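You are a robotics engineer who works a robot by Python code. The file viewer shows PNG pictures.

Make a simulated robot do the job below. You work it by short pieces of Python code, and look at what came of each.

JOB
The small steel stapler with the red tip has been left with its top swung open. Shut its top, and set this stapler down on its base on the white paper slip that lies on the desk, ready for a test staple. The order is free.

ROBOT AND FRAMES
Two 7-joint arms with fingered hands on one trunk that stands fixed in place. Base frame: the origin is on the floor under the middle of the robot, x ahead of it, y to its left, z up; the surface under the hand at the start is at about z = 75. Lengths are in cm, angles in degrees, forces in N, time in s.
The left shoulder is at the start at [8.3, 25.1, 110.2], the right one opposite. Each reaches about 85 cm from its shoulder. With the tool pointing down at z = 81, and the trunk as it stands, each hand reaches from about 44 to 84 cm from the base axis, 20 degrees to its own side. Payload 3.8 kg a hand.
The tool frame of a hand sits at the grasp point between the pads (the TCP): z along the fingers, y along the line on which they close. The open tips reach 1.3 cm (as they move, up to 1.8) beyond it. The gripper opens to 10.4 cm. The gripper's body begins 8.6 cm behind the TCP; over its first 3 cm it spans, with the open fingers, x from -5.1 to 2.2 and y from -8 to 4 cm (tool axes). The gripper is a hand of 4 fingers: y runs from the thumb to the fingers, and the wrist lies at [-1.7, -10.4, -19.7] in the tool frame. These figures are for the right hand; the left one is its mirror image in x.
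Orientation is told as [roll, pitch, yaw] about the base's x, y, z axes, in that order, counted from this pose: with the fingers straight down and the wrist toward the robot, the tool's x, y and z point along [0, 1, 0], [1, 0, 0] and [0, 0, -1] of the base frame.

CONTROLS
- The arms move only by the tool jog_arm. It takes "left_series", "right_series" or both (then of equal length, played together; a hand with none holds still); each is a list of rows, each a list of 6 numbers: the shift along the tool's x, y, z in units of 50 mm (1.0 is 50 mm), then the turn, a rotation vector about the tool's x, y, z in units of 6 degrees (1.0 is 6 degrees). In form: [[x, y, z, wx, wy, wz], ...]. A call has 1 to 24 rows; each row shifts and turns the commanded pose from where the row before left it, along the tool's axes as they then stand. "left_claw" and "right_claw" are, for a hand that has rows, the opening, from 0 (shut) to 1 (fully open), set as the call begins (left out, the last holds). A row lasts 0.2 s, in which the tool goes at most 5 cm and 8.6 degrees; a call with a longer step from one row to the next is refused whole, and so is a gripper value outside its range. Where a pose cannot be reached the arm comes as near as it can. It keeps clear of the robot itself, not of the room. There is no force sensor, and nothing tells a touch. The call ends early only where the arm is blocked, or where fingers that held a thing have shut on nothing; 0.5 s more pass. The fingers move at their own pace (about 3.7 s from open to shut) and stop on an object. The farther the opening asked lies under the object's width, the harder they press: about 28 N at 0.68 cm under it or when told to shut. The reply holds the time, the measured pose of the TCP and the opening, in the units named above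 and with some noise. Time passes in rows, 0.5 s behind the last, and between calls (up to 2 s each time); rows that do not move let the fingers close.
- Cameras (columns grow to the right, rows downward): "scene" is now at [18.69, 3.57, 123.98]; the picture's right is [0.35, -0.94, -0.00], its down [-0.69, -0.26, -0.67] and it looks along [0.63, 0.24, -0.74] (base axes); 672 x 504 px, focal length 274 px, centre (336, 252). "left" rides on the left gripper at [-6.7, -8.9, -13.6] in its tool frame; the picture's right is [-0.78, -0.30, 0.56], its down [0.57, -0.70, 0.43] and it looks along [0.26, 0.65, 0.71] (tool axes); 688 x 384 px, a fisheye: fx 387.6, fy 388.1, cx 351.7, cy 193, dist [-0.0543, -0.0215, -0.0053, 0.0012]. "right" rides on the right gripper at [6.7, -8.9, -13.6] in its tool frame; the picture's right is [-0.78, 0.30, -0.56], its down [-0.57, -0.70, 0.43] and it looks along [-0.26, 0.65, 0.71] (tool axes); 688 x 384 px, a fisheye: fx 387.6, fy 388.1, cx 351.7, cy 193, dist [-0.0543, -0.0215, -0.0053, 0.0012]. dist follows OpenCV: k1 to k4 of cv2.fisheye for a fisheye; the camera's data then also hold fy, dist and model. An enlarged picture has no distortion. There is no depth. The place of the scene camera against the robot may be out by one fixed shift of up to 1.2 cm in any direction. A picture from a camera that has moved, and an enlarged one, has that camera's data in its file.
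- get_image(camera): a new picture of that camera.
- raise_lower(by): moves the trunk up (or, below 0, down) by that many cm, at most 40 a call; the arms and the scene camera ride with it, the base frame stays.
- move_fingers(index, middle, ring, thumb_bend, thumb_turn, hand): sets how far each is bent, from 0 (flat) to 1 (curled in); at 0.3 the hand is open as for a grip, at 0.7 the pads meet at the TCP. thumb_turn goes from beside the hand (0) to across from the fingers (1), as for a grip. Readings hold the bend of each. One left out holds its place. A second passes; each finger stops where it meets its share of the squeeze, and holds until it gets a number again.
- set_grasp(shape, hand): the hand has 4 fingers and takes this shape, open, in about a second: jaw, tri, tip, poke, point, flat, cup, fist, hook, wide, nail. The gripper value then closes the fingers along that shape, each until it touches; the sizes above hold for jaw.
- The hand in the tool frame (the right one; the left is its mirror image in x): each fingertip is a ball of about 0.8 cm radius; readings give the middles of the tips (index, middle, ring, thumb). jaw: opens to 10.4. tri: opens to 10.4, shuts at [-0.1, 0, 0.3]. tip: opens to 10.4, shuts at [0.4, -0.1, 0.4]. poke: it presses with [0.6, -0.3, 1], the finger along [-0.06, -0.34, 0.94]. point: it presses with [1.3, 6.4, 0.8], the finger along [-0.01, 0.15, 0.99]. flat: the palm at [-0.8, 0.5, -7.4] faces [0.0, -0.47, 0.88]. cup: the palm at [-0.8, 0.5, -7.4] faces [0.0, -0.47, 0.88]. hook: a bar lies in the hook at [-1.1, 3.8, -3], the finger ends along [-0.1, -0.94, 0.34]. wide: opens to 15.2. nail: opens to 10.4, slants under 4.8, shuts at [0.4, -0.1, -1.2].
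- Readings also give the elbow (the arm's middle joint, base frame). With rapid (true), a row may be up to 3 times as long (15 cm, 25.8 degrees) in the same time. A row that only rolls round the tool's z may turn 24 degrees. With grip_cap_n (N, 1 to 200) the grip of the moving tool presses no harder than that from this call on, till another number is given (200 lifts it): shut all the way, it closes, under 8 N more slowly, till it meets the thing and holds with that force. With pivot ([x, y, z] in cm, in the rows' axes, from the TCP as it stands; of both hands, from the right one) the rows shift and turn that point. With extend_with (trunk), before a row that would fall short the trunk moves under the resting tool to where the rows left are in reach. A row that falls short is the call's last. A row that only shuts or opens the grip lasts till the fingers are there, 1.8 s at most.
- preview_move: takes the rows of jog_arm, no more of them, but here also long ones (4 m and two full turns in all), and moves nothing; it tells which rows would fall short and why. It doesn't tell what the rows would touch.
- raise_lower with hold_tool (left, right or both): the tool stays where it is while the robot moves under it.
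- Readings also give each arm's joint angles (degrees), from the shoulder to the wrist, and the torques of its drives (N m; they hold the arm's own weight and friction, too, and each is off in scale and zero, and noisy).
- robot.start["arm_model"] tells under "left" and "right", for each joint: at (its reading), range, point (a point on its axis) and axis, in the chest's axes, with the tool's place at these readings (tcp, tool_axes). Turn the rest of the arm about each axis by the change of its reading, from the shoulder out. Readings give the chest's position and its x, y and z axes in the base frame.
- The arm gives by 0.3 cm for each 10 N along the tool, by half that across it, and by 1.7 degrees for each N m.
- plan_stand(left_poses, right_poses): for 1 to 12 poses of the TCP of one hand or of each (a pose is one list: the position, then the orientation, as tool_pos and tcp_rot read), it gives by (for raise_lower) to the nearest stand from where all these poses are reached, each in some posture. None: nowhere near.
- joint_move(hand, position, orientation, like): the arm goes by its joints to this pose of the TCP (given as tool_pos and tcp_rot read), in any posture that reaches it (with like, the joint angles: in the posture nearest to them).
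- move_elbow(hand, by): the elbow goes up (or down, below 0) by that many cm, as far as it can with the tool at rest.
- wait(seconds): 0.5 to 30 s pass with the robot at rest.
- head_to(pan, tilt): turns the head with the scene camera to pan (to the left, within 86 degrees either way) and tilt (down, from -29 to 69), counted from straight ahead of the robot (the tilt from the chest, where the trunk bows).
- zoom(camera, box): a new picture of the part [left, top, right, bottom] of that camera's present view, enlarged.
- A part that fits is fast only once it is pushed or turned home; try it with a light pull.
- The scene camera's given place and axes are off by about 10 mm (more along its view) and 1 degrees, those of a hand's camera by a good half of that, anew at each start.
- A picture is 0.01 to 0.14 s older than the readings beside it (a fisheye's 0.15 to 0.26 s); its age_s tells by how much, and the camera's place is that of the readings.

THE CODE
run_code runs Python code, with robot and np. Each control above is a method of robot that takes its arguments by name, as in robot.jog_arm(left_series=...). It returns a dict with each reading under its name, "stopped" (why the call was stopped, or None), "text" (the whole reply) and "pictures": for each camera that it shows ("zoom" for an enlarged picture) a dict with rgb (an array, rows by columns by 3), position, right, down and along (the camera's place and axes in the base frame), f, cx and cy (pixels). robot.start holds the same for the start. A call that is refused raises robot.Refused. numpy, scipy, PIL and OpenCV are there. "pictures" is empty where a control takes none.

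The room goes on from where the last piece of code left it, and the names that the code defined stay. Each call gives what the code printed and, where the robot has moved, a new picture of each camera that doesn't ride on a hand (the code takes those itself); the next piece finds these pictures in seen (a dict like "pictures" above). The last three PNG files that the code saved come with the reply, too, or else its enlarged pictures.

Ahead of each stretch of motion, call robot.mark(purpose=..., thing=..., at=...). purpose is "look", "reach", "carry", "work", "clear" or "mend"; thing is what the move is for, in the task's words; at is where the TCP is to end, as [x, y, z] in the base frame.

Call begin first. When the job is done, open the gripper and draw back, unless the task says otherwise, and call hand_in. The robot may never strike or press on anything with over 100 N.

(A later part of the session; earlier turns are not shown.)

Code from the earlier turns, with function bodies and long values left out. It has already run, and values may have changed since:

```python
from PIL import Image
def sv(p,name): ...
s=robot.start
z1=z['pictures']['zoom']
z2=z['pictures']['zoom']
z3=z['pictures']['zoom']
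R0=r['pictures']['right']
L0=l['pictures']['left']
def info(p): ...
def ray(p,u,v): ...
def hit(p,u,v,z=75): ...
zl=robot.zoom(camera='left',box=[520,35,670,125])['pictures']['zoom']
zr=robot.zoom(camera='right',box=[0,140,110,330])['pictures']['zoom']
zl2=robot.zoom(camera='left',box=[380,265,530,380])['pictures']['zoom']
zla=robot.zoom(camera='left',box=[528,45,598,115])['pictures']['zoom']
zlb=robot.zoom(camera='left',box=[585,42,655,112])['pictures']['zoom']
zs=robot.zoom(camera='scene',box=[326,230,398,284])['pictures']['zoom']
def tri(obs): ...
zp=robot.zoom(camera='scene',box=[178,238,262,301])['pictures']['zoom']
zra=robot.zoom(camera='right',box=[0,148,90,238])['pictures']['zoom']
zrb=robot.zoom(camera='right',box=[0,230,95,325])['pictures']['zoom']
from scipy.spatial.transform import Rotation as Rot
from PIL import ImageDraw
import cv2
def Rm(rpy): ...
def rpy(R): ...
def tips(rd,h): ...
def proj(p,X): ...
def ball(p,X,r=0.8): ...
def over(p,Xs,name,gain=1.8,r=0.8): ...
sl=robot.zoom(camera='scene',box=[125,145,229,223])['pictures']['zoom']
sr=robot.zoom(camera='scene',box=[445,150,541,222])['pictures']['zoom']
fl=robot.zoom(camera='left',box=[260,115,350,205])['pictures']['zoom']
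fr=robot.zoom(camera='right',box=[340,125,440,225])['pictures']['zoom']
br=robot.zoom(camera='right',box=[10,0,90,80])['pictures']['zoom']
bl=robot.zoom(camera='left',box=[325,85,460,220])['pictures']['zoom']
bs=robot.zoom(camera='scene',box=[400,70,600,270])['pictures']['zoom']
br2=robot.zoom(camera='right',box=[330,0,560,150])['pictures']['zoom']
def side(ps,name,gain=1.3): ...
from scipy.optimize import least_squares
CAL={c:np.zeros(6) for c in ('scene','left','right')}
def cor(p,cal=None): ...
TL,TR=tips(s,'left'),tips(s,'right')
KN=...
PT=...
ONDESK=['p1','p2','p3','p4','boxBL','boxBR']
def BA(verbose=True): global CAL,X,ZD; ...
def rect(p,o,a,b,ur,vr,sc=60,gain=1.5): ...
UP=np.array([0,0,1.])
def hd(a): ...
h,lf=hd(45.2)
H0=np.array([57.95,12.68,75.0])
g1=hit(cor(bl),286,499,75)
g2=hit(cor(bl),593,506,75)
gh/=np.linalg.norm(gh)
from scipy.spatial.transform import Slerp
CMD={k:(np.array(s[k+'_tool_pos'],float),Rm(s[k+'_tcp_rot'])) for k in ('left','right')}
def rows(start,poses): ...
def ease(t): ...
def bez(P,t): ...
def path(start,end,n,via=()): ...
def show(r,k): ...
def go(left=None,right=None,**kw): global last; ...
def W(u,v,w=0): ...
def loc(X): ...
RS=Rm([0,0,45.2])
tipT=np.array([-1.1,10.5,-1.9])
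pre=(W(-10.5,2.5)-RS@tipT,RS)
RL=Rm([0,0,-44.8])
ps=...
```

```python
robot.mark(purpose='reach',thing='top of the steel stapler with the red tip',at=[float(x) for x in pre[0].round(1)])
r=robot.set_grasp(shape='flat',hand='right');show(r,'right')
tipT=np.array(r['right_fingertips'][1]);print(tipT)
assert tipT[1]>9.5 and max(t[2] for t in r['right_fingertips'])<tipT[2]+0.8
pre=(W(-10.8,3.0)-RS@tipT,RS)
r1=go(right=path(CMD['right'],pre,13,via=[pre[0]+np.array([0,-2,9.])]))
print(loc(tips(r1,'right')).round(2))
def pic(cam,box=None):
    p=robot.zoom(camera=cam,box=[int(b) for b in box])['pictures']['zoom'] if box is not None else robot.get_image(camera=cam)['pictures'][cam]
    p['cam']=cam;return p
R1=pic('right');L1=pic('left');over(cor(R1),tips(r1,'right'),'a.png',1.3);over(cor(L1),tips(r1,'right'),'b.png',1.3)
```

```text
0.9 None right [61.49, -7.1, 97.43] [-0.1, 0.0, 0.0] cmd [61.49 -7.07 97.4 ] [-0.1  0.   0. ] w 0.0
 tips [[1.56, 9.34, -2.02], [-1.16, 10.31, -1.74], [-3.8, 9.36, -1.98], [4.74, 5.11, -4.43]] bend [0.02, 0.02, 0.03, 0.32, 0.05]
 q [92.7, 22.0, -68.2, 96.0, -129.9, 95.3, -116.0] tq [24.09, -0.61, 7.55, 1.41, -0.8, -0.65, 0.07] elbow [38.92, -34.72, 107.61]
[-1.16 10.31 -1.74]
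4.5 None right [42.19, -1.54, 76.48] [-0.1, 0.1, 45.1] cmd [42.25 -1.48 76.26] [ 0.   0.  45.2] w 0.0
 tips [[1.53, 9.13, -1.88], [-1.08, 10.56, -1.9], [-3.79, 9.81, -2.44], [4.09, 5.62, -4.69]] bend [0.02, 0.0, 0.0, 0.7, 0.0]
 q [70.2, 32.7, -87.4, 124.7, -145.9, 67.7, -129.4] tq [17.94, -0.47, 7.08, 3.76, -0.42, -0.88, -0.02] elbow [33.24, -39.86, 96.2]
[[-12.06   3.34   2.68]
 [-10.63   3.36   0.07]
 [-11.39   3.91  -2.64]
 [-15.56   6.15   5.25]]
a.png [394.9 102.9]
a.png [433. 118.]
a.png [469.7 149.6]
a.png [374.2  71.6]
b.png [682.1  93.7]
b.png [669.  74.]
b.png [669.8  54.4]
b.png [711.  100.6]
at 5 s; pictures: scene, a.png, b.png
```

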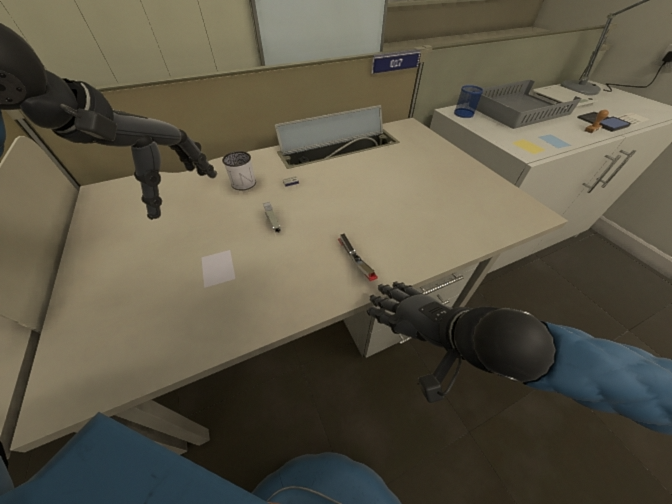

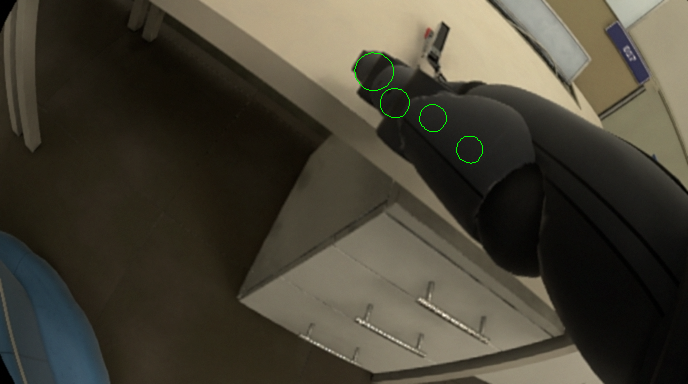

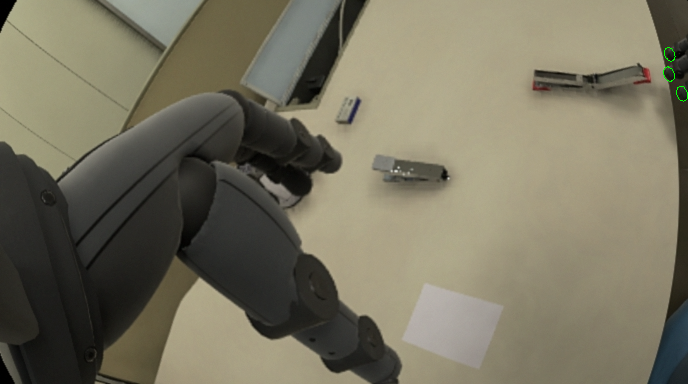

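```python
s1=pic('scene',[335,255,431,327]);l1=pic('left',[610,35,688,113]);rr1=pic('right',[395,10,475,90])
over(cor(s1),tips(r1,'right'),'a.png',1.6);over(cor(l1),tips(r1,'right'),'b.png',1.6);over(cor(rr1),[X['magL'],X['magR'],X['hole']],'c.png',1.3,r=0.05)
print(info(s1),info(l1),r1['chest position'])
```

```text
a.png [268.4 300.8]
a.png [323.2 228.3]
a.png [421.4 204.5]
a.png [260.8 387. ]
b.png [471.4 431.5]
b.png [390.5 370.1]
b.png [436.  280.3]
b.png [781.4 405.5]
c.png [377.1 140.2]
c.png [435.6 199.4]
c.png [307.8 404.1]
{'position': [18.64, 3.55, 123.97], 'right': [0.3529, -0.9357, -0.0003], 'down': [-0.6945, -0.2618, -0.6701], 'along': [0.627, 0.2367, -0.7422], 'f': 1917.5, 'cx': 7.0, 'cy': -21.0, 'age_s': 0.031, 'cam': 'scene'} {'position': [35.4, 32.49, 110.92], 'right': [-0.2955, -0.7771, -0.5557], 'down': [-0.7029, 0.5708, -0.4244], 'along': [0.647, 0.2652, -0.7149], 'f': 905.3, 'cx': -763.0, 'cy': 802.1, 'age_s': 0.198, 'cam': 'left'} [6.62, 0.11, 110.43]
at 5 s; pictures: a.png, b.png, c.png
```

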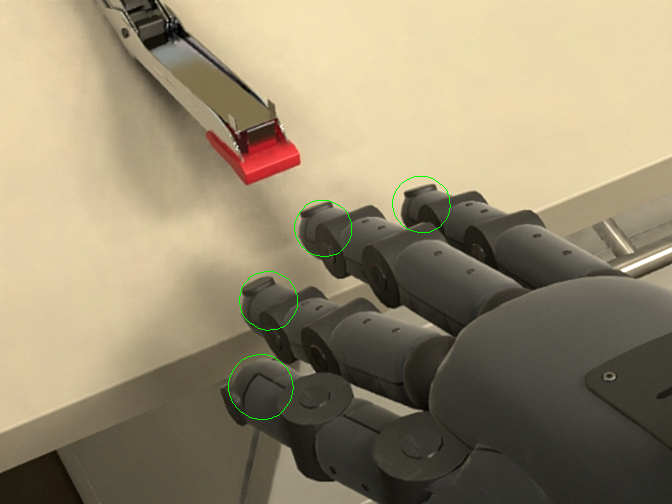

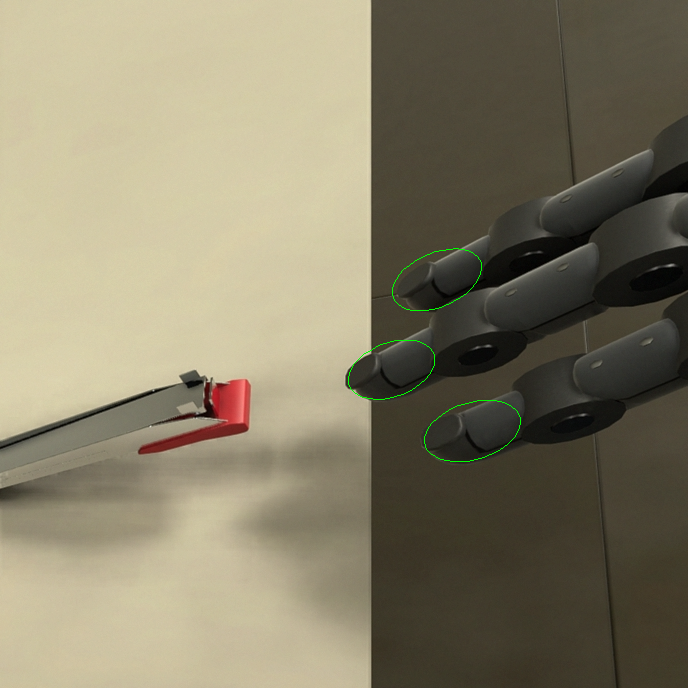

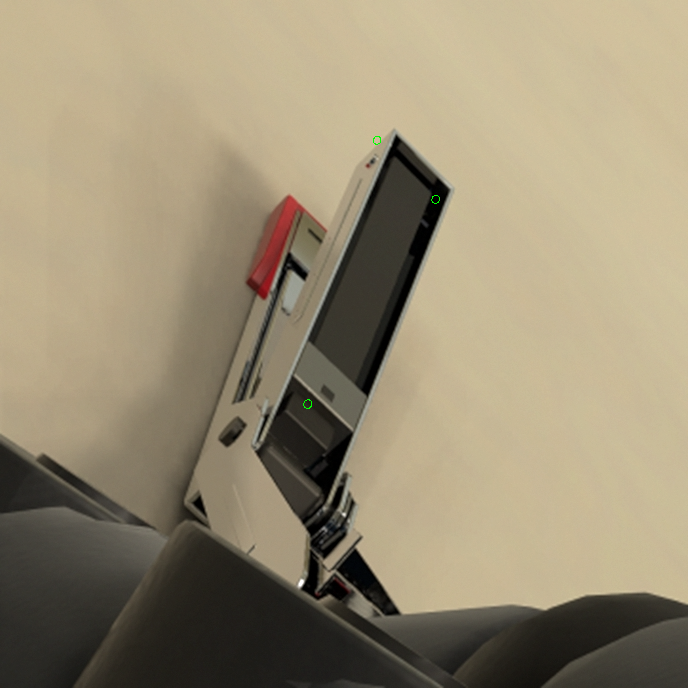

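```python
T1=tips(r1,'right')
KN+=[(s1,323,226,T1[1]),(s1,267,301,T1[0]),(s1,426,207,T1[2]),(l1,388,369,T1[1]),(l1,468,431,T1[0])]
for n,uv in dict(magL=(395,129),magR=(454,189),hole=(328,394),pinL=(231,432),baseRL=(184,503)).items(): PT[n].append((rr1,*uv))
BA(False)
for n in X: print(n,X[n].round(2),loc(X[n]).round(2))
```

```text
cost 13.940870476825944 desk 75.14 0.19 {'scene': array([ 0.6 ,  0.09, -0.35, -0.89,  0.08,  0.  ]), 'left': array([ 0.26,  0.48, -1.22, -0.13,  0.31,  0.05]), 'right': array([ 0.43, -0.02,  1.01, -0.05,  0.32,  0.06])}
magL [62.65 18.37 77.13] [7.35 2.13 0.67]
magR [63.48 17.57 77.12] [ 7.37  2.12 -0.48]
hole [58.88 13.76 76.45] [1.42 1.45 0.1 ]
tipL [51.66  7.73 77.68] [-7.94  2.68  0.97]
tipR [52.94  6.46 77.67] [-7.94  2.67 -0.83]
pinL [57.24 13.29 75.96] [-0.07  0.96  0.93]
baseFL [62.8 19.  75.2] [7.9  0.2  1.01]
baseRL [56.94 12.86 75.18] [-0.58  0.18  0.84]
redEnd [53.39  9.45 77.1 ] [-5.5   2.1   0.96]
p1 [46.09 46.72 75.14] [15.8   0.14 32.4 ]
p2 [50.42 41.9  75.14] [15.43  0.14 25.93]
p3 [43.7  35.84 75.14] [ 6.39  0.14 26.43]
p4 [39.37 40.66 75.14] [ 6.76  0.14 32.9 ]
boxBL [77.64 41.29 75.15] [34.17  0.15  6.18]
boxBR [80.64 38.15 75.14] [34.06  0.14  1.84]
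boxTL [77.64 41.26 76.11] [34.15  1.11  6.17]
boxTR [80.67 38.15 76.08] [34.08  1.08  1.82]
cab [146.37   6.58  76.99] [ 57.97   1.99 -67.04]
gL [64.77 40.6  78.72] [24.61  3.72 14.84]
gR [66.27 39.43 78.53] [24.84  3.53 12.95]
at 5 s; pictures: none, as the robot has not moved
```

```python
H0=W(-0.03,0.14,0.08);tipT=np.array([-1.1,10.54,-1.9])
def F(u,v,w=0): return (W(u,v,w)-RS@tipT,RS)
def arc(a,R): return F(R*np.cos(np.radians(a)),0.8+R*np.sin(np.radians(a)))
ps=[F(-10.2,2.5),F(-9.5,1.7),F(-8.7,1.15),F(-7.9,1.0),F(-7.3,1.1),arc(172,7.17),arc(166,7.05),arc(159,6.95),arc(152,6.87)]
robot.mark(purpose='work',thing='top of the steel stapler with the red tip',at=[float(x) for x in ps[-1][0].round(1)])
r2=go(right=ps);print(loc(tips(r2,'right')).round(2))
def look(rd):
    global lz,sz
    lz=pic('left',[520,35,670,125]);sz=pic('scene',[305,205,425,295])
    rect(lz,H0+0.8*lf,h,UP,(-9.5,9.5),(-1,10),55).save('a.png');over(cor(sz),[X['magL'],X['magR'],X['pinL'],X['baseFL']],'b.png',1.4,r=0.08)
look(r2)
```

```text
6.7 None right [45.15, 1.57, 77.46] [-0.1, 0.2, 45.1] cmd [45.39  1.71 77.27] [ 0.   0.  45.2] w 0.0
 tips [[1.59, 9.14, -2.02], [-1.08, 10.56, -1.9], [-3.79, 9.81, -2.44], [4.09, 5.62, -4.69]] bend [0.01, 0.0, 0.0, 0.7, 0.0]
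 q [73.1, 26.2, -86.2, 116.5, -141.9, 67.2, -131.5] tq [19.6, -1.86, 7.35, 3.33, -0.47, -0.78, -0.01] elbow [35.38, -36.74, 97.0]
[[ -7.72   4.31   2.75]
 [ -6.31   4.19   0.08]
 [ -7.06   4.73  -2.63]
 [-11.23   6.98   5.26]]
b.png [196.7 166.3]
b.png [220.4 158.4]
b.png [267.9 306.2]
b.png [183.8 191.3]
at 7 s; pictures: scene, a.png, b.png
```

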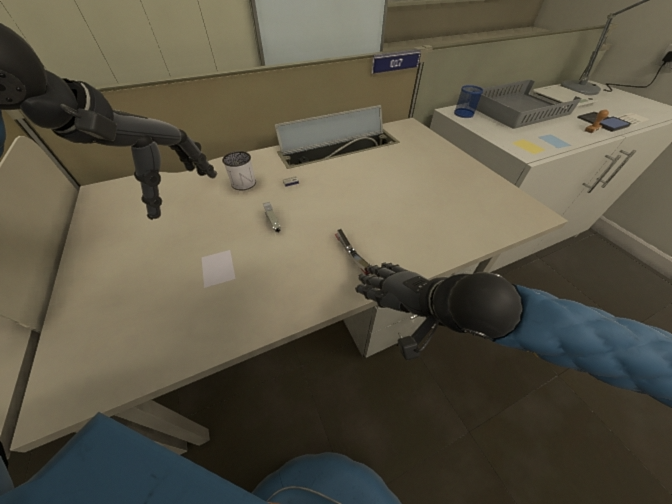

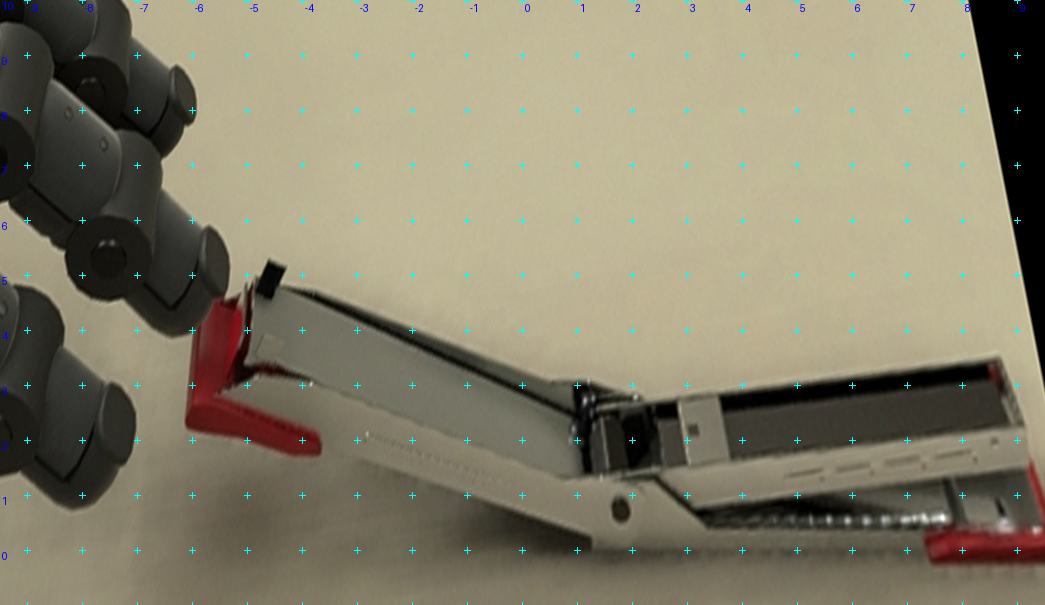

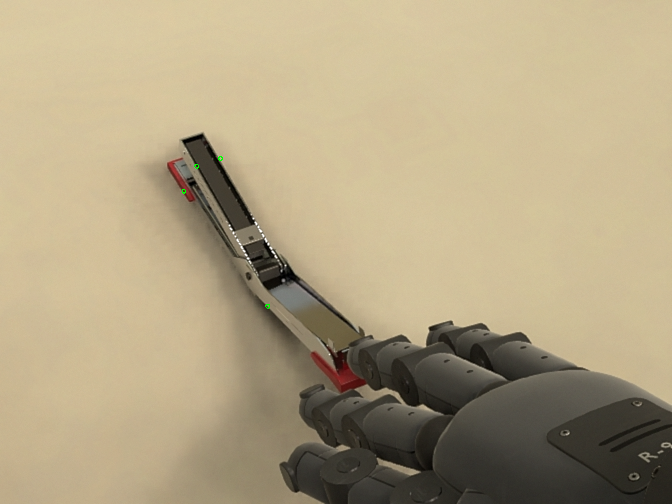

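```python
zs2=pic('scene',[322,225,394,279]);sv(zs2,'b.png')
for n,uv in dict(magL=(180,138),magR=(203,132),pinL=(248,275),hole=(251,238)).items():
    print(n,loc(hit(cor(sz),*uv,X[n][2])).round(2),loc(X[n]).round(2))
rect(lz,H0+2.0*UP,h,-lf,(-8,11),(-3,3),55).save('a.png')
H0old=H0.copy()
def RP(p): return Rm([0,-p,45.2])
print(RP(18)@np.array([0,0,1]))
def F(u,v,p=0,w=0): return (W(u,v,w)-RP(p)@tipT,RP(p))
def arc(a,R,p=0): return F(R*np.cos(np.radians(a)),0.8+R*np.sin(np.radians(a)),p)
H0=W(1.8,0,0.05)
Rs=[F(-10.3,2.5,18),F(-8.8,1.0,18),F(-6.5,1.0,18)]+[arc(a,R,p) for a,R,p in [(160,6.3,16),(140,6,13),(120,5.7,9),(100,5.4,5),(85,5.2,2),(70,5.0,0),(60,5,0)]]
Ls=[(W(5.5,7),RL)]+[(W(5.5,2.2),RL)]*(len(Rs)-1)
Rs+=[arc(45,6,0),arc(30,6.5,0),arc(22,6.5,0)];Ls+=[(W(9,4),RL),(W(11,5),RL),(W(11,5),RL)]
print(robot.preview_move(left_series=rows(CMD['left'],Ls),right_series=rows(CMD['right'],Rs))['text'])
```

```text
magL [9.26 1.99 0.51] [7.38 1.99 0.59]
magR [ 9.2   1.98 -0.58] [ 7.4   1.98 -0.56]
pinL [1.8  0.82 0.84] [-0.04  0.82  0.85]
hole [3.22 1.31 0.01] [1.45 1.31 0.02]
[ 0.21774395  0.21926942 -0.95105652]
right hand would fall short: row 2, 3 (row 2: joint 5, 7 at its end (1 is at the shoulder); short by 1.1 cm and 1.0 degrees; another posture of the arm reaches the last pose; with extend_with the robot looks for a place from which the rows are in reach)
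left fingertips at the last pose, as now bent (base frame): [[70.0, 16.6, 80.1], [71.7, 18.2, 80.0], [73.4, 19.9, 80.4], [62.5, 25.9, 80.3]]
right fingertips at the last pose, as now bent (base frame): [[60.4, 19.2, 78.6], [63.3, 18.3, 78.5], [64.6, 15.7, 79.0], [56.1, 18.4, 81.3]]
at 7 s; pictures: scene, b.png, a.png
```

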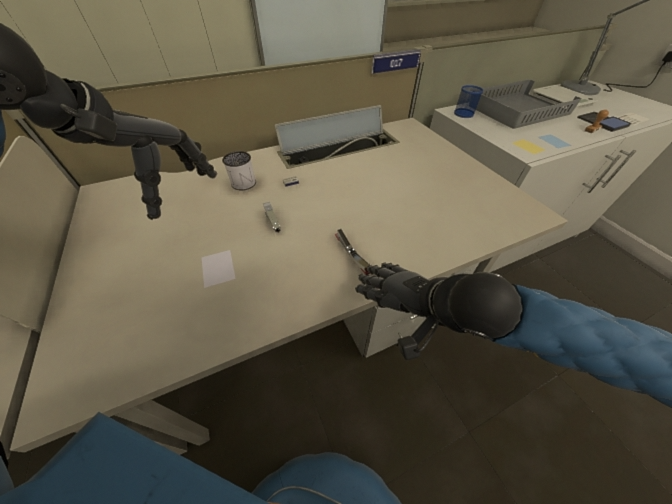

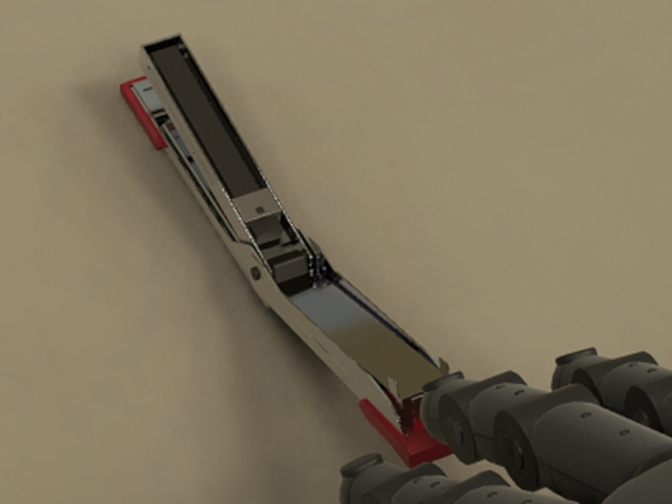

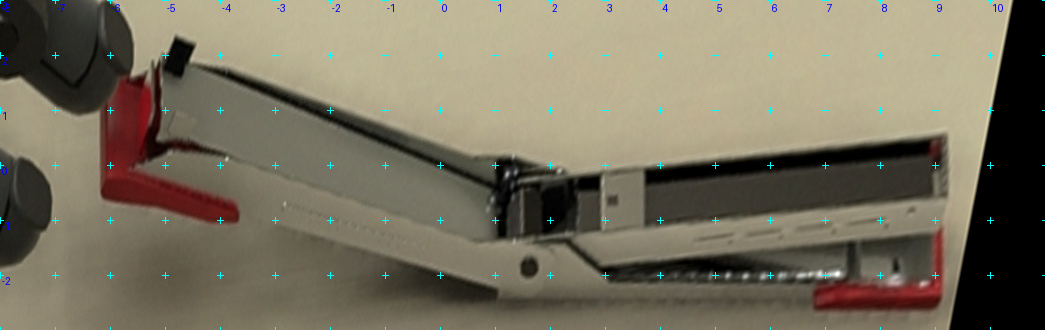

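```python
H0=H0old+1.82*h-0.02*lf
for pp in (15,12,9):
    Rs=path(CMD['right'],F(-10.0,2.5,pp),4)+[F(-8.8,1.0,pp),F(-6.8,1.0,pp)]+[arc(a,R,p*pp/18) for a,R,p in [(160,6.3,16),(140,6,13),(120,5.7,9),(100,5.4,5),(85,5.2,2),(70,5.0,0),(60,5,0)]]
    Ls=[(W(5.5,7),RL)]+[(W(5.5,2.2),RL)]*(len(Rs)-1)
    print(pp,robot.preview_move(left_series=rows(CMD['left'],Ls),right_series=rows(CMD['right'],Rs))['text'].split('\n')[0])
```

```text
15 every row is in reach
12 every row is in reach
9 every row is in reach
at 7 s; pictures: scene
```

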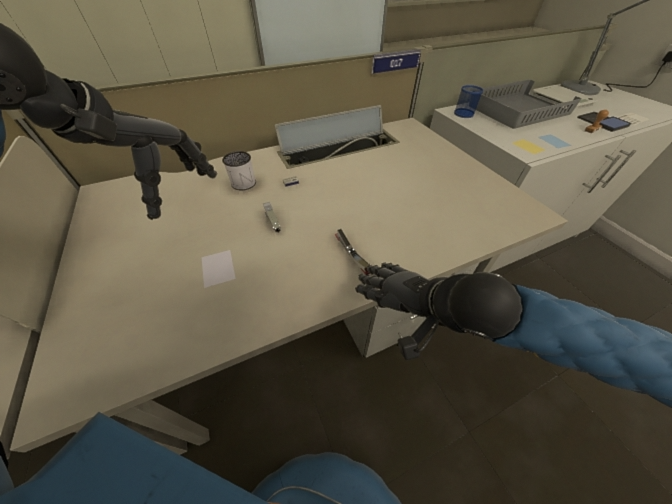

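```python
Lp=(W(5.5,6.0),RL)
robot.mark(purpose='reach',thing='steel stapler with the red tip',at=[float(x) for x in Lp[0].round(1)])
n=15
Rs=[F(*bez([(-7.9,4.05),(-11.3,4.0),(-9.6,1.2)],ease(i/n)),14*ease(i/n)) for i in range(1,n+1)]
r3=go(left=path(CMD['left'],Lp,n,via=[W(6,15,3)]),right=Rs,left_claw=0.3)
print(loc(tips(r3,'right')).round(2));print(loc(tips(r3,'left')).round(2))
L3=pic('left');over(cor(L3),tips(r3,'left'),'a.png',1.3)
s3=pic('scene',[300,195,420,285]);over(cor(s3),list(tips(r3,'left'))+[tips(r3,'right')[1]],'b.png',1.4)
```

```text
10.9 None left [62.88, 17.63, 81.48] [0.0, 0.1, -44.8] cmd [63.04 17.9  81.14] [  0.    0.  -44.8] w 3.16
 tips [[-0.87, 2.25, 0.32], [1.15, 2.37, 0.38], [3.22, 2.42, 0.04], [-0.01, -2.46, 0.36]] bend [0.58, 0.58, 0.58, 0.58, 1.0]
 q [57.6, 30.4, -38.0, 87.6, 57.9, -74.3, -11.4] tq [16.38, 3.38, 4.55, 3.65, 0.07, 0.63, 0.1] elbow [31.22, 39.73, 92.64]
10.9 None right [44.44, 0.99, 72.1] [0.0, -13.9, 45.4] cmd [44.74  1.03 71.95] [  0.  -14.   45.2] w 0.0
 tips [[1.59, 9.14, -2.02], [-1.08, 10.56, -1.9], [-3.79, 9.81, -2.44], [4.09, 5.62, -4.69]] bend [0.01, 0.0, 0.0, 0.7, 0.0]
 q [29.0, 23.5, -53.7, 118.0, -164.3, 59.3, -161.4] tq [13.36, -2.5, 4.05, 7.51, -0.28, -1.11, 0.09] elbow [20.23, -35.73, 81.8]
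[[-11.22   1.12   2.91]
 [ -9.81   1.34   0.24]
 [-10.65   1.69  -2.47]
 [-15.29   2.86   5.39]]
[[ 4.33  6.02 -2.32]
 [ 6.35  5.96 -2.44]
 [ 8.42  6.3  -2.49]
 [ 5.19  5.98  2.39]]
a.png [343. 211.]
a.png [313.8 231. ]
a.png [282.  248.2]
a.png [358.7 297.6]
b.png [301.4 151.4]
b.png [282.  121.9]
b.png [261.7  86. ]
b.png [188.6 171.6]
b.png [405.9 496.4]
at 11 s; pictures: scene, a.png, b.png
```

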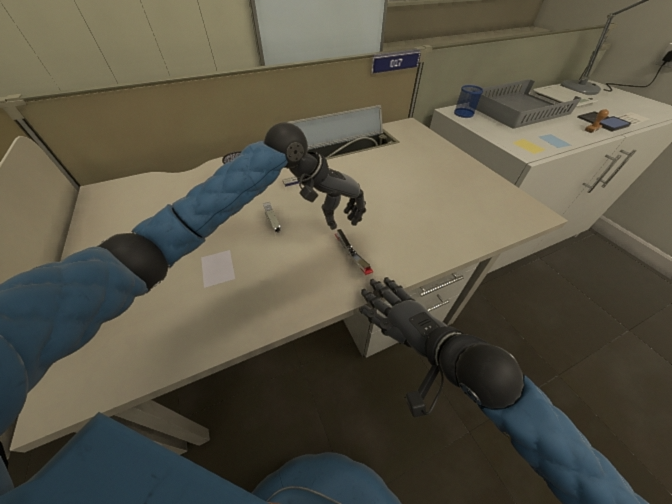

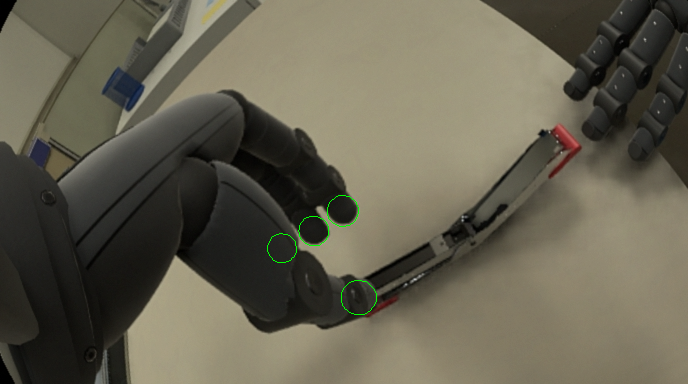

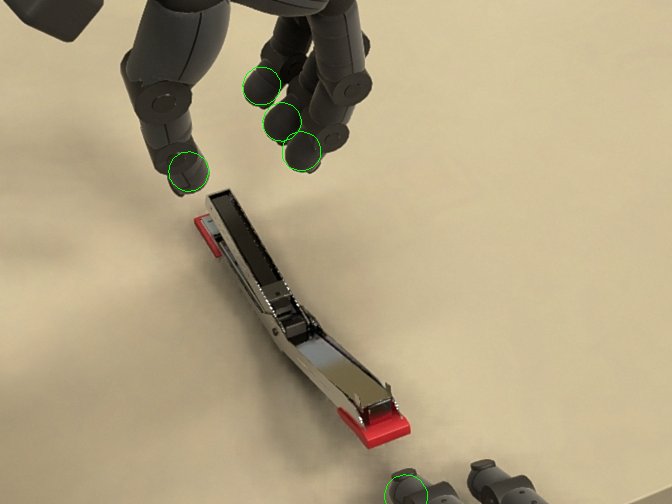

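```python
l3=pic('left',[360,180,520,340]);sh=1.82*h-0.02*lf
over(cor(l3),[X[n]+sh for n in ('magL','magR','hole','pinL','baseRL')],'a.png',1.4,r=0.04)
l3b=pic('left',[520,70,650,200]);over(cor(l3b),[X[n]+sh for n in ('tipL','tipR')]+[tips(r3,'right')[1]],'b.png',1.4,r=0.04)
rect(l3,H0+0.58*lf,h,UP,(-2,8),(-1,4),100).save('c.png')
print(info(l3))
```

```text
a.png [-12.2 478.4]
a.png [-35.3 414.2]
a.png [315.8 254.1]
a.png [442.8 255.3]
a.png [486.7 248.7]
b.png [240.9 429.2]
b.png [162.9 365.6]
b.png [322.5 374.7]
{'position': [51.87, 19.09, 95.04], 'right': [-0.7567, -0.3418, -0.5573], 'down': [-0.0947, 0.9008, -0.4238], 'along': [0.6468, -0.2679, -0.714], 'f': 1427.2, 'cx': -30.7, 'cy': 56.3, 'age_s': 0.195, 'cam': 'left'}
at 11 s; pictures: a.png, b.png, c.png
```

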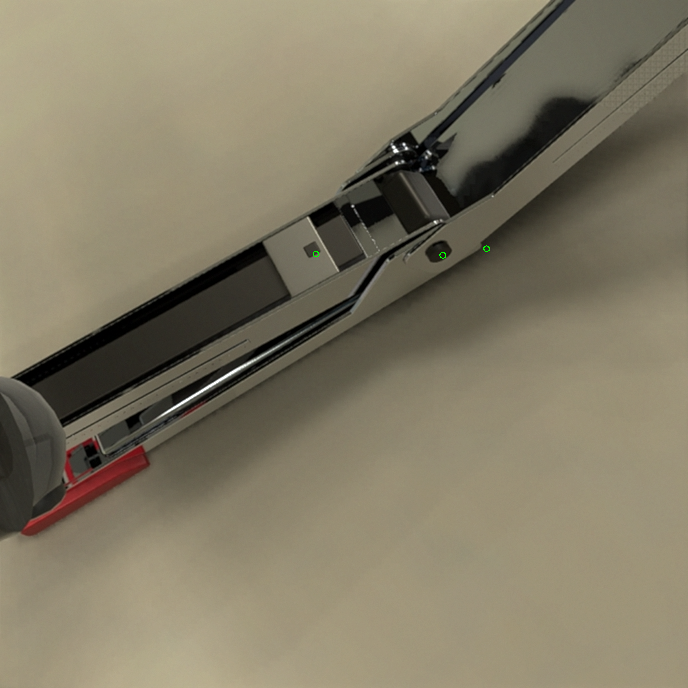

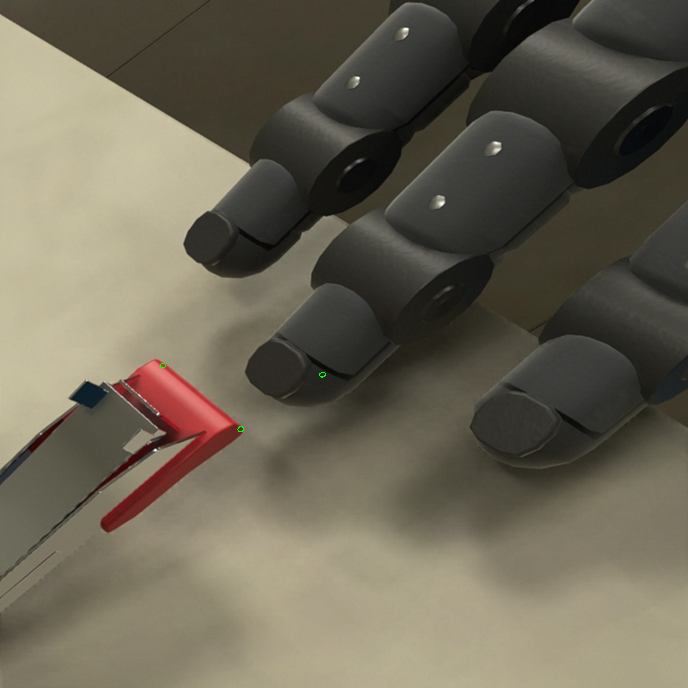

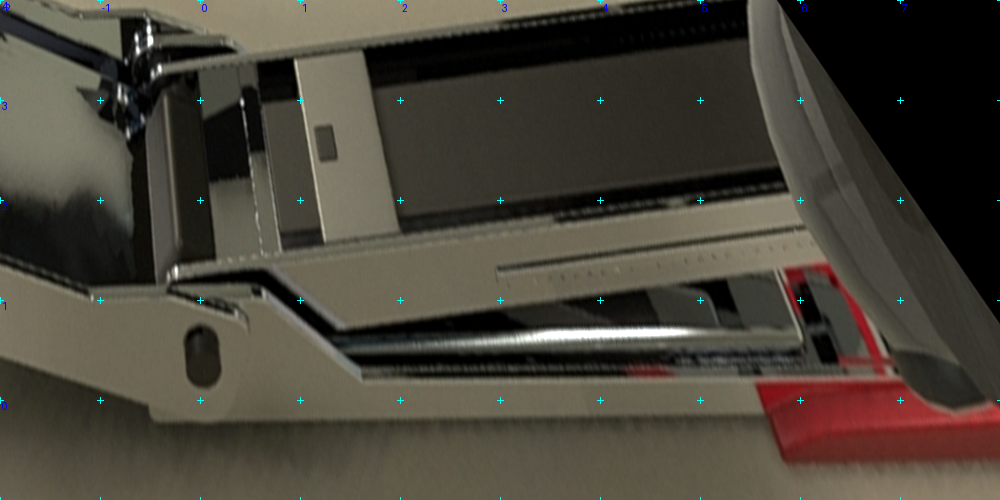

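```python
eL=np.array(r3['left_tool_pos'])-CMD['left'][0];print(eL)
Lg=(W(5.5,1.88)-eL,RL)
robot.mark(purpose='reach',thing='steel stapler with the red tip',at=[float(x) for x in W(5.5,1.88).round(1)])
r4=go(left=path(CMD['left'],Lg,5),left_claw=0.21)
t=loc(tips(r4,'left'));print(t.round(2))
if abs(t[3,1]-1.5)<0.2 and abs(t[3,2]+t[:2,2].mean())<0.5:
    r4=go(left=[Lg]*2,left_claw=0,grip_cap_n=12);print(loc(tips(r4,'left')).round(2))
L4=pic('left');sv(L4,'a.png');s4=pic('scene',[300,205,420,295]);over(cor(s4),[X[n]+sh for n in ('magL','magR','hole','pinL','tipL','tipR')],'b.png',1.4,r=0.06)
```

```text
[-0.16420915 -0.26504872  0.34      ]
12.3 None left [63.17, 18.04, 76.84] [-0.1, 0.2, -44.8] cmd [63.21 18.16 76.68] [  0.    0.  -44.8] w 2.29
 tips [[-0.84, 1.83, 0.39], [1.08, 1.78, 0.4], [3.05, 1.93, -0.01], [0.06, -2.05, 0.32]] bend [0.62, 0.62, 0.62, 0.61, 1.0]
 q [54.1, 29.6, -38.8, 83.9, 56.7, -69.1, -14.9] tq [16.11, 2.35, 4.81, 3.8, 0.12, 0.74, 0.1] elbow [30.29, 39.79, 91.31]
[[ 4.85  1.31 -1.82]
 [ 6.77  1.29 -1.77]
 [ 8.74  1.7  -1.92]
 [ 5.75  1.39  2.06]]
13.9 None left [63.19, 18.03, 76.89] [-0.1, 0.2, -44.8] cmd [63.21 18.16 76.68] [  0.    0.  -44.8] w 1.08
 tips [[-0.82, 1.32, 0.36], [1.14, 1.27, 0.38], [3.0, 0.72, -0.08], [0.05, -1.13, 0.24]] bend [0.66, 0.66, 0.7, 0.66, 1.0]
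 q [54.2, 29.6, -38.7, 83.9, 56.7, -69.1, -14.8] tq [15.57, 3.75, 4.51, 3.69, 0.23, 0.58, 0.09] elbow [30.29, 39.79, 91.31]
[[ 4.88  1.39 -1.33]
 [ 6.84  1.36 -1.28]
 [ 8.7   1.82 -0.73]
 [ 5.75  1.51  1.12]]
b.png [206.  139.1]
b.png [229.4 131.4]
b.png [277.3 236.8]
b.png [274.9 275.1]
b.png [368.9 390.2]
b.png [410.8 374.3]
at 14 s; pictures: scene, a.png, b.png
```

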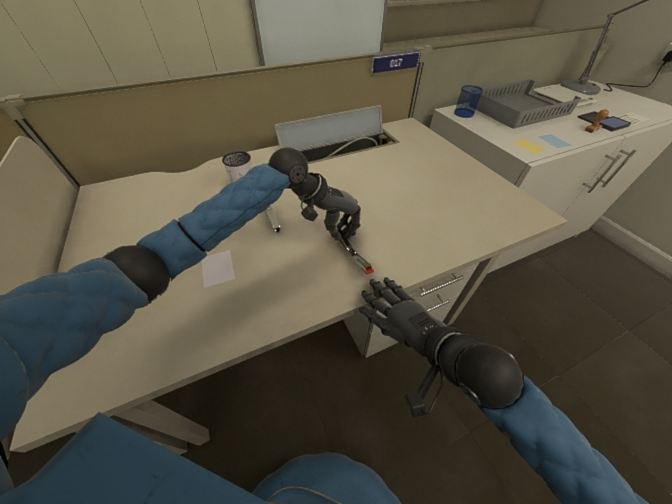

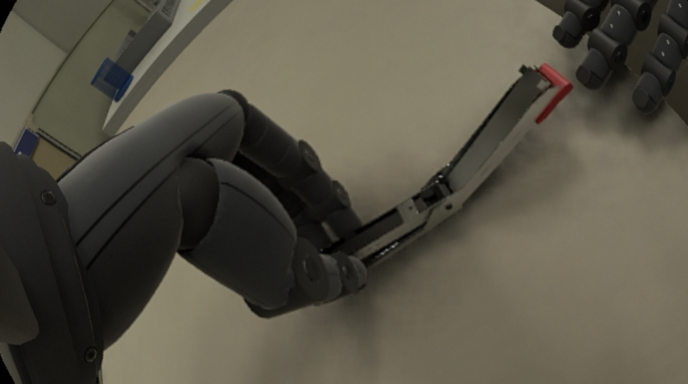

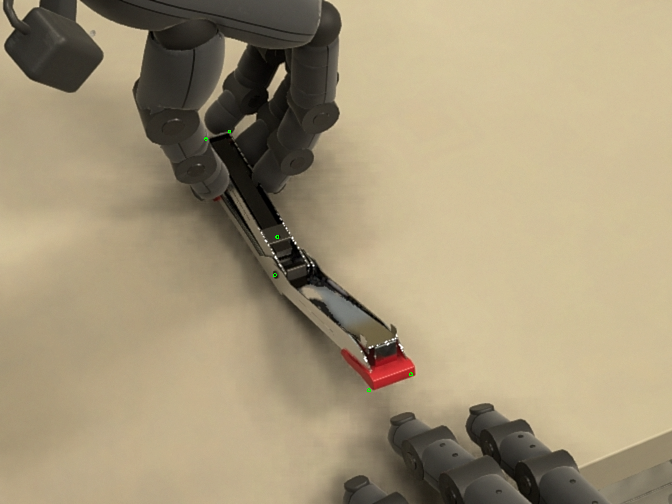

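```python
def F(u,v,p=0,w=-0.15): return (W(u,v,w)-RP(p)@tipT,RP(p))
ps=[F(-9.0,1.0,14),F(-8.1,0.95,14),F(-7.2,0.95,14),F(-6.8,1.1,14)]+[arc(a,R,p) for a,R,p in [(171,6.7,14),(163,6.55,13.5),(154,6.4,12.5),(144,6.2,11),(134,6.0,10),(124,5.85,8.5),(116,5.7,7.5),(111,5.65,7)]]
robot.mark(purpose='work',thing='top of the steel stapler with the red tip',at=[float(x) for x in ps[-1][0].round(1)])
r5=go(right=ps);print(loc(tips(r5,'right')).round(2));show(r5,'left')
L5=pic('left');sv(L5,'a.png');s5=pic('scene',[300,195,420,285]);over(cor(s5),[X[n]+sh for n in ('magL','magR','pinL')],'b.png',1.4,r=0.06);R5=pic('right');sv(R5,'c.png')
```

```text
17.5 None right [49.65, 5.74, 78.19] [-0.2, -6.8, 45.1] cmd [49.86  5.97 78.04] [-0.  -7.  45.2] w 0.0
 tips [[1.58, 8.98, -1.81], [-1.1, 10.33, -1.52], [-3.79, 9.81, -2.44], [4.09, 5.62, -4.69]] bend [0.04, 0.0, 0.0, 0.7, 0.0]
 q [58.3, 17.6, -68.4, 107.7, -150.0, 68.4, -147.0] tq [18.56, -3.11, 6.57, 5.39, -0.38, -1.01, 0.02] elbow [32.9, -32.43, 90.09]
[[-3.86  5.91  2.51]
 [-2.49  5.79 -0.17]
 [-3.12  6.65 -2.86]
 [-7.53  8.36  5.04]]
17.5 None left [63.19, 18.06, 76.87] [-0.1, 0.2, -44.8] cmd [63.21 18.16 76.68] [  0.    0.  -44.8] w 1.07
 tips [[-0.77, 1.2, 0.49], [1.13, 1.26, 0.32], [3.0, 0.72, -0.08], [0.01, -1.34, 0.23]] bend [0.67, 0.67, 0.7, 0.66, 1.0]
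 q [54.1, 29.7, -38.7, 84.0, 56.7, -69.1, -14.8] tq [16.04, 2.78, 4.79, 4.2, 0.24, 0.64, 0.16] elbow [30.29, 39.79, 91.31]
b.png [206.  195.3]
b.png [229.5 187.6]
b.png [275.  331.4]
at 18 s; pictures: scene, a.png, b.png, c.png
```

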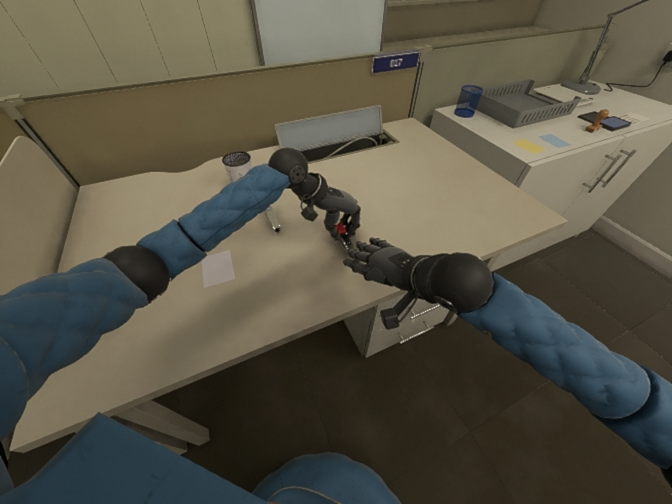

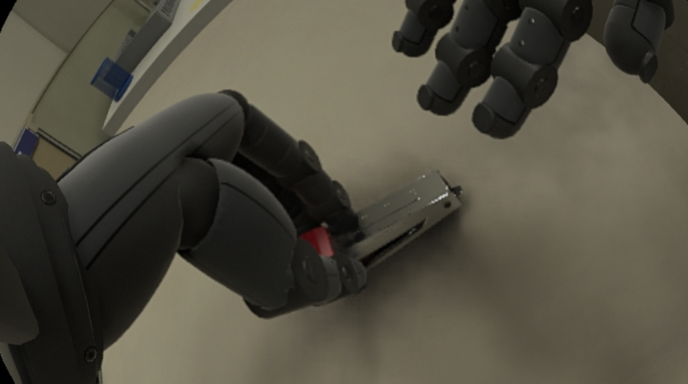

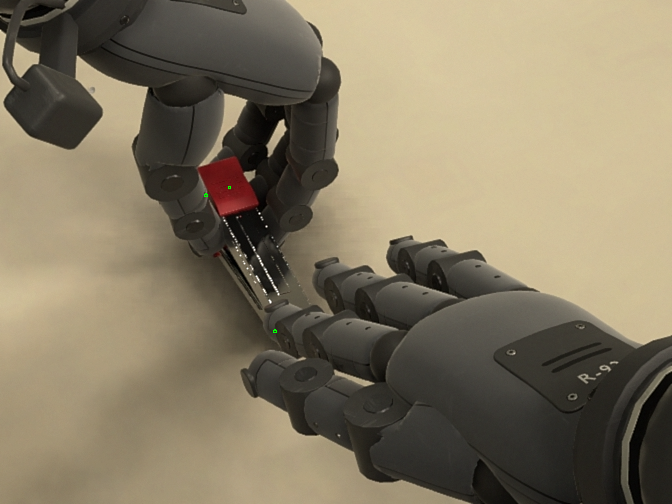

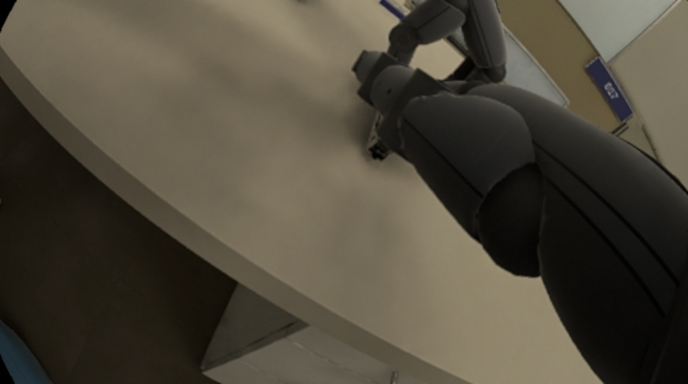

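```python
l5=pic('left',[290,140,480,330]);sv(l5,'a.png')
rect(l5,H0+0.65*lf,h,UP,(-2,9),(-1,5),90,gain=1.8).save('b.png')
s5b=pic('scene',[312,212,384,266]);side([s5b],'c.png',1.6)
```

```text
at 18 s; pictures: a.png, b.png, c.png
```

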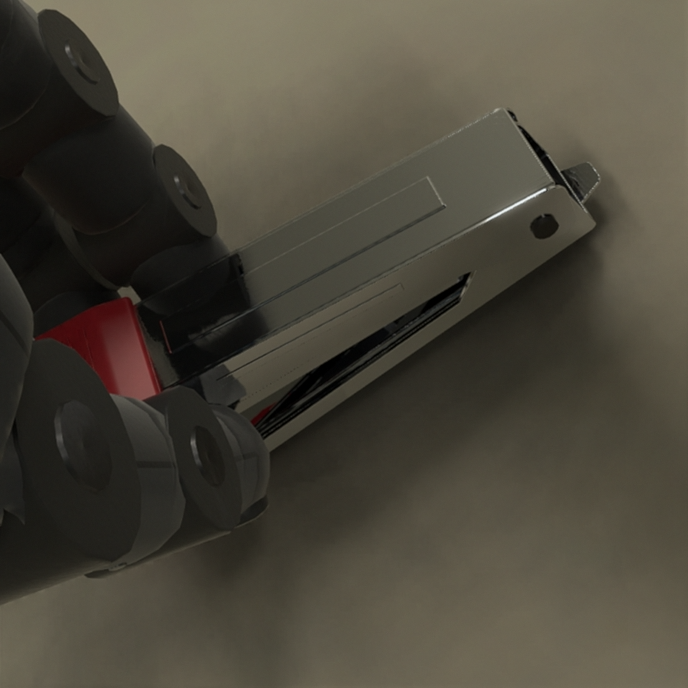

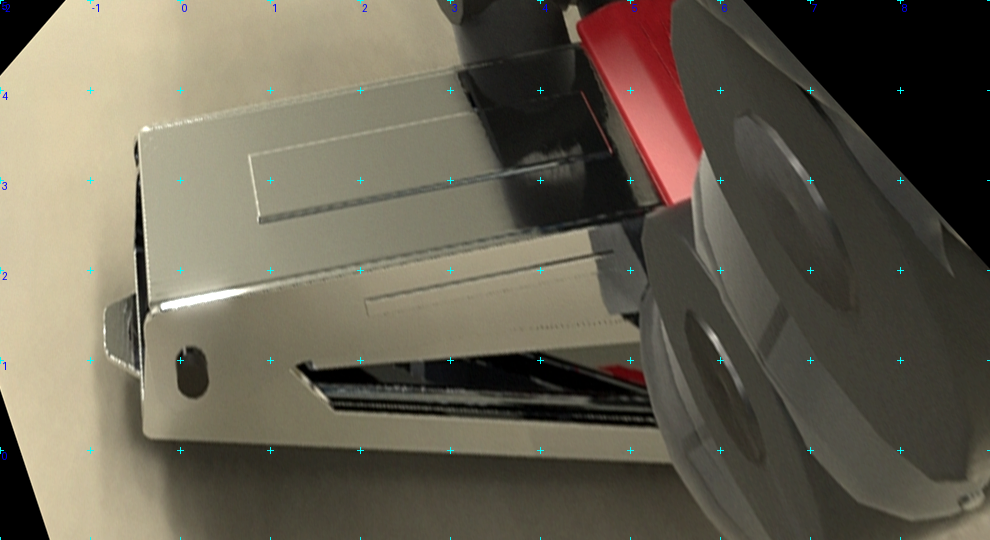

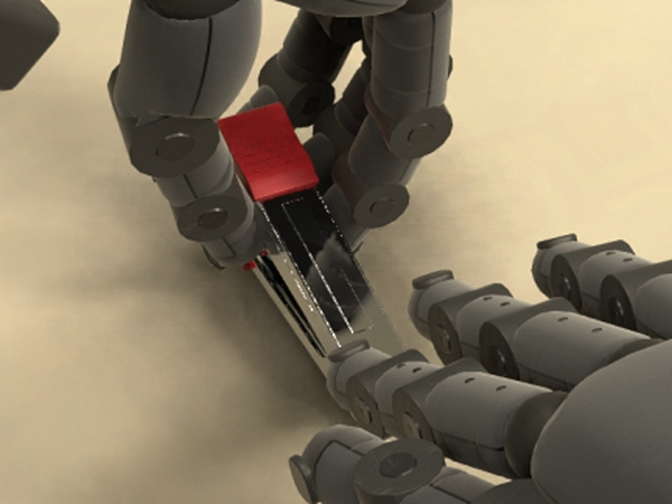

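```python
PC=np.mean([X[k] for k in ('p1','p2','p3','p4')],0);ph,pl=hd(42.0);print(PC)
RL2=Rm([0,0,-48.5])
pL=CMD['left'][0].copy()
tgt=PC+2.0*ph;tgt[2]=pL[2]
hov=(tgt+2.5*UP,RL2)
robot.mark(purpose='carry',thing='steel stapler with the red tip',at=[float(x) for x in tgt.round(1)])
n=18
Ls=path(CMD['left'],hov,n,via=[pL+10*UP,tgt+10*UP])
Rend=(CMD['right'][0]+np.array([-3,-15,12.]),Rm([0,0,30]))
Rs=path(CMD['right'],Rend,11,via=[CMD['right'][0]-7*h+4*UP]);Rs+=[Rs[-1]]*(n-len(Rs))
pv=robot.preview_move(left_series=rows(CMD['left'],Ls),right_series=rows(CMD['right'],Rs))['text'];print(pv)
assert pv.startswith('every row')
r6=go(left=Ls,right=Rs)
L6=pic('left');l6=pic('left',[270,110,540,380]);sv(l6,'a.png');s6=pic('scene',[170,225,270,300]);side([s6],'b.png',1.5)
```

```text
[44.89559967 41.28017815 75.14420444]
every row is in reach
left fingertips at the last pose, as now bent (base frame): [[46.5, 41.1, 79.0], [47.9, 42.2, 79.1], [49.0, 44.0, 79.4], [45.4, 43.5, 79.2]]
right fingertips at the last pose, as now bent (base frame): [[53.7, -3.2, 92.0], [56.2, -4.9, 91.8], [57.1, -7.7, 92.6], [49.5, -2.8, 94.9]]
21.5 None left [46.38, 42.63, 79.3] [-0.1, -0.1, -48.6] cmd [46.38 42.62 79.18] [  0.    0.  -48.5] w 1.08
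 tips [[-0.77, 1.2, 0.49], [1.08, 1.22, 0.29], [3.0, 0.72, -0.08], [-0.14, -1.34, 0.18]] bend [0.67, 0.67, 0.7, 0.66, 1.0]
 q [6.8, 72.5, -1.8, 104.0, 95.1, -59.9, -41.1] tq [8.23, 13.17, 6.01, 1.83, 0.37, 0.5, 0.14] elbow [10.74, 55.67, 100.1]
21.5 None right [46.76, -9.1, 90.08] [0.1, -0.2, 30.1] cmd [46.86 -9.03 90.04] [ 0.  0. 30.] w 0.0
 tips [[1.56, 9.17, -1.92], [-1.11, 10.19, -1.34], [-3.79, 9.81, -2.44], [4.09, 5.62, -4.69]] bend [0.02, 0.02, 0.0, 0.7, 0.0]
 q [65.1, 35.2, -52.4, 131.0, -131.7, 93.8, -135.5] tq [17.95, 0.63, 6.4, 2.51, -0.52, -0.85, 0.02] elbow [32.07, -41.82, 96.14]
at 22 s; pictures: scene, a.png, b.png
```

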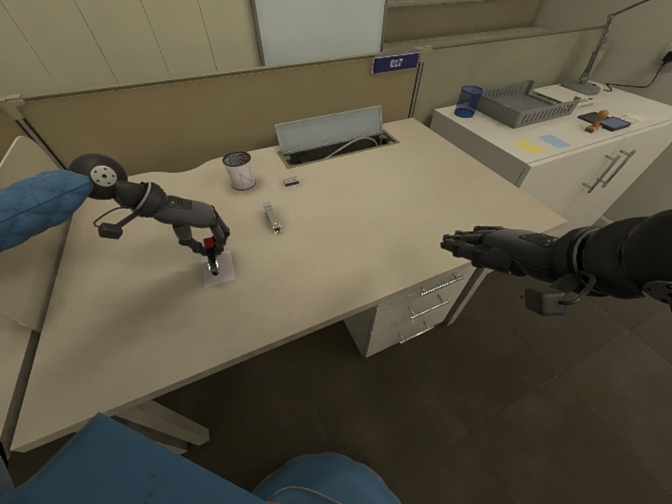

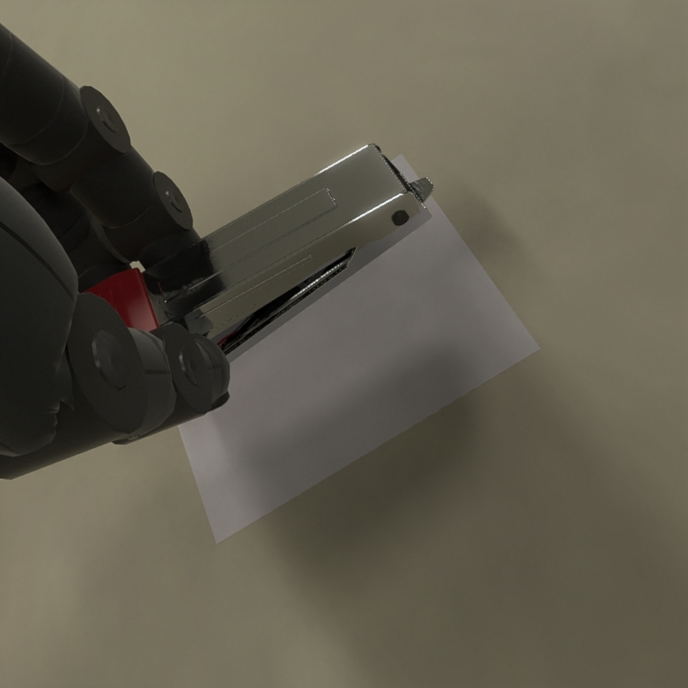

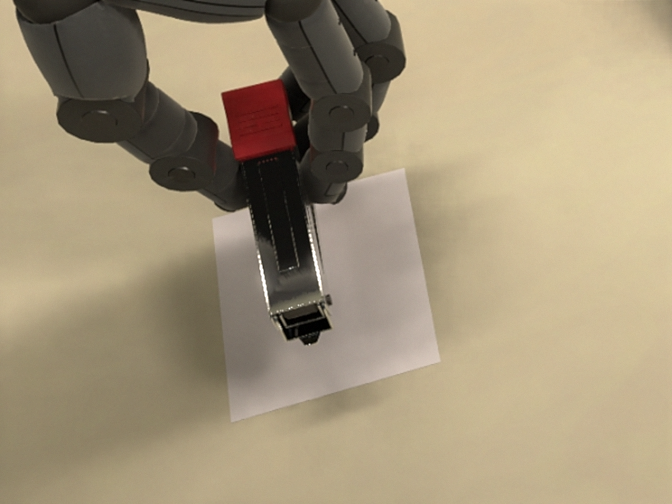

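```python
def locp(X): d=np.array(X)-PC;return np.array([d@ph,d@UP,d@pl]).T
a,b=cor(l6),cor(s6);Q={}
for n,(u,v) in dict(p1=((216,544),(213,218)),p4=((540,349),(231,421)),p3=((401,155),(440,362)),tail=((431,183),(311,343)),baseRL=((426,208),(287,340)),redRR=((137,268),(296,148)),redRL=((158,327),(236,161)),embR=((329,189),(299,267)),embL=((336,208),(280,271))).items():
    x,e=tri([(a,*u),(b,*v)]);Q[n]=x;print(n,locp(x).round(2),e)
print([locp(X[k]).round(2) for k in ('p1','p4','p3')])
print(locp(tips(r6,'left')).round(2))
rect(l6,PC+0.8*pl,ph,UP,(-6,5),(1,7),90,gain=1.8).save('a.png')
R6=pic('right');sv(R6,'b.png');s6b=pic('scene',[184,232,248,280]);side([s6b],'c.png',1.8)
```

```text
p1 [4.51 0.04 3.23] [0.01, 0.01]
p4 [-4.52  0.03  3.24] [0.01, 0.01]
p3 [-4.51 -0.09 -3.24] [0.0, 0.0]
tail [-4.77  2.83 -0.07] [0.02, 0.02]
baseRL [-4.43  2.98  0.54] [0.05, 0.05]
redRR [ 1.37  5.28 -0.96] [0.06, 0.06]
redRL [1.28 5.46 0.82] [0.05, 0.05]
embR [-3.02  4.41 -0.37] [0.03, 0.03]
embL [-2.96  4.43  0.18] [0.0, 0.0]
[array([4.53, 0.  , 3.24]), array([-4.52, -0.  ,  3.24]), array([-4.53, -0.  , -3.24])]
[[ 1.22  3.67 -1.18]
 [ 3.07  3.87 -1.22]
 [ 5.    4.23 -0.74]
 [ 1.88  3.97  1.35]]
at 22 s; pictures: a.png, b.png, c.png
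```

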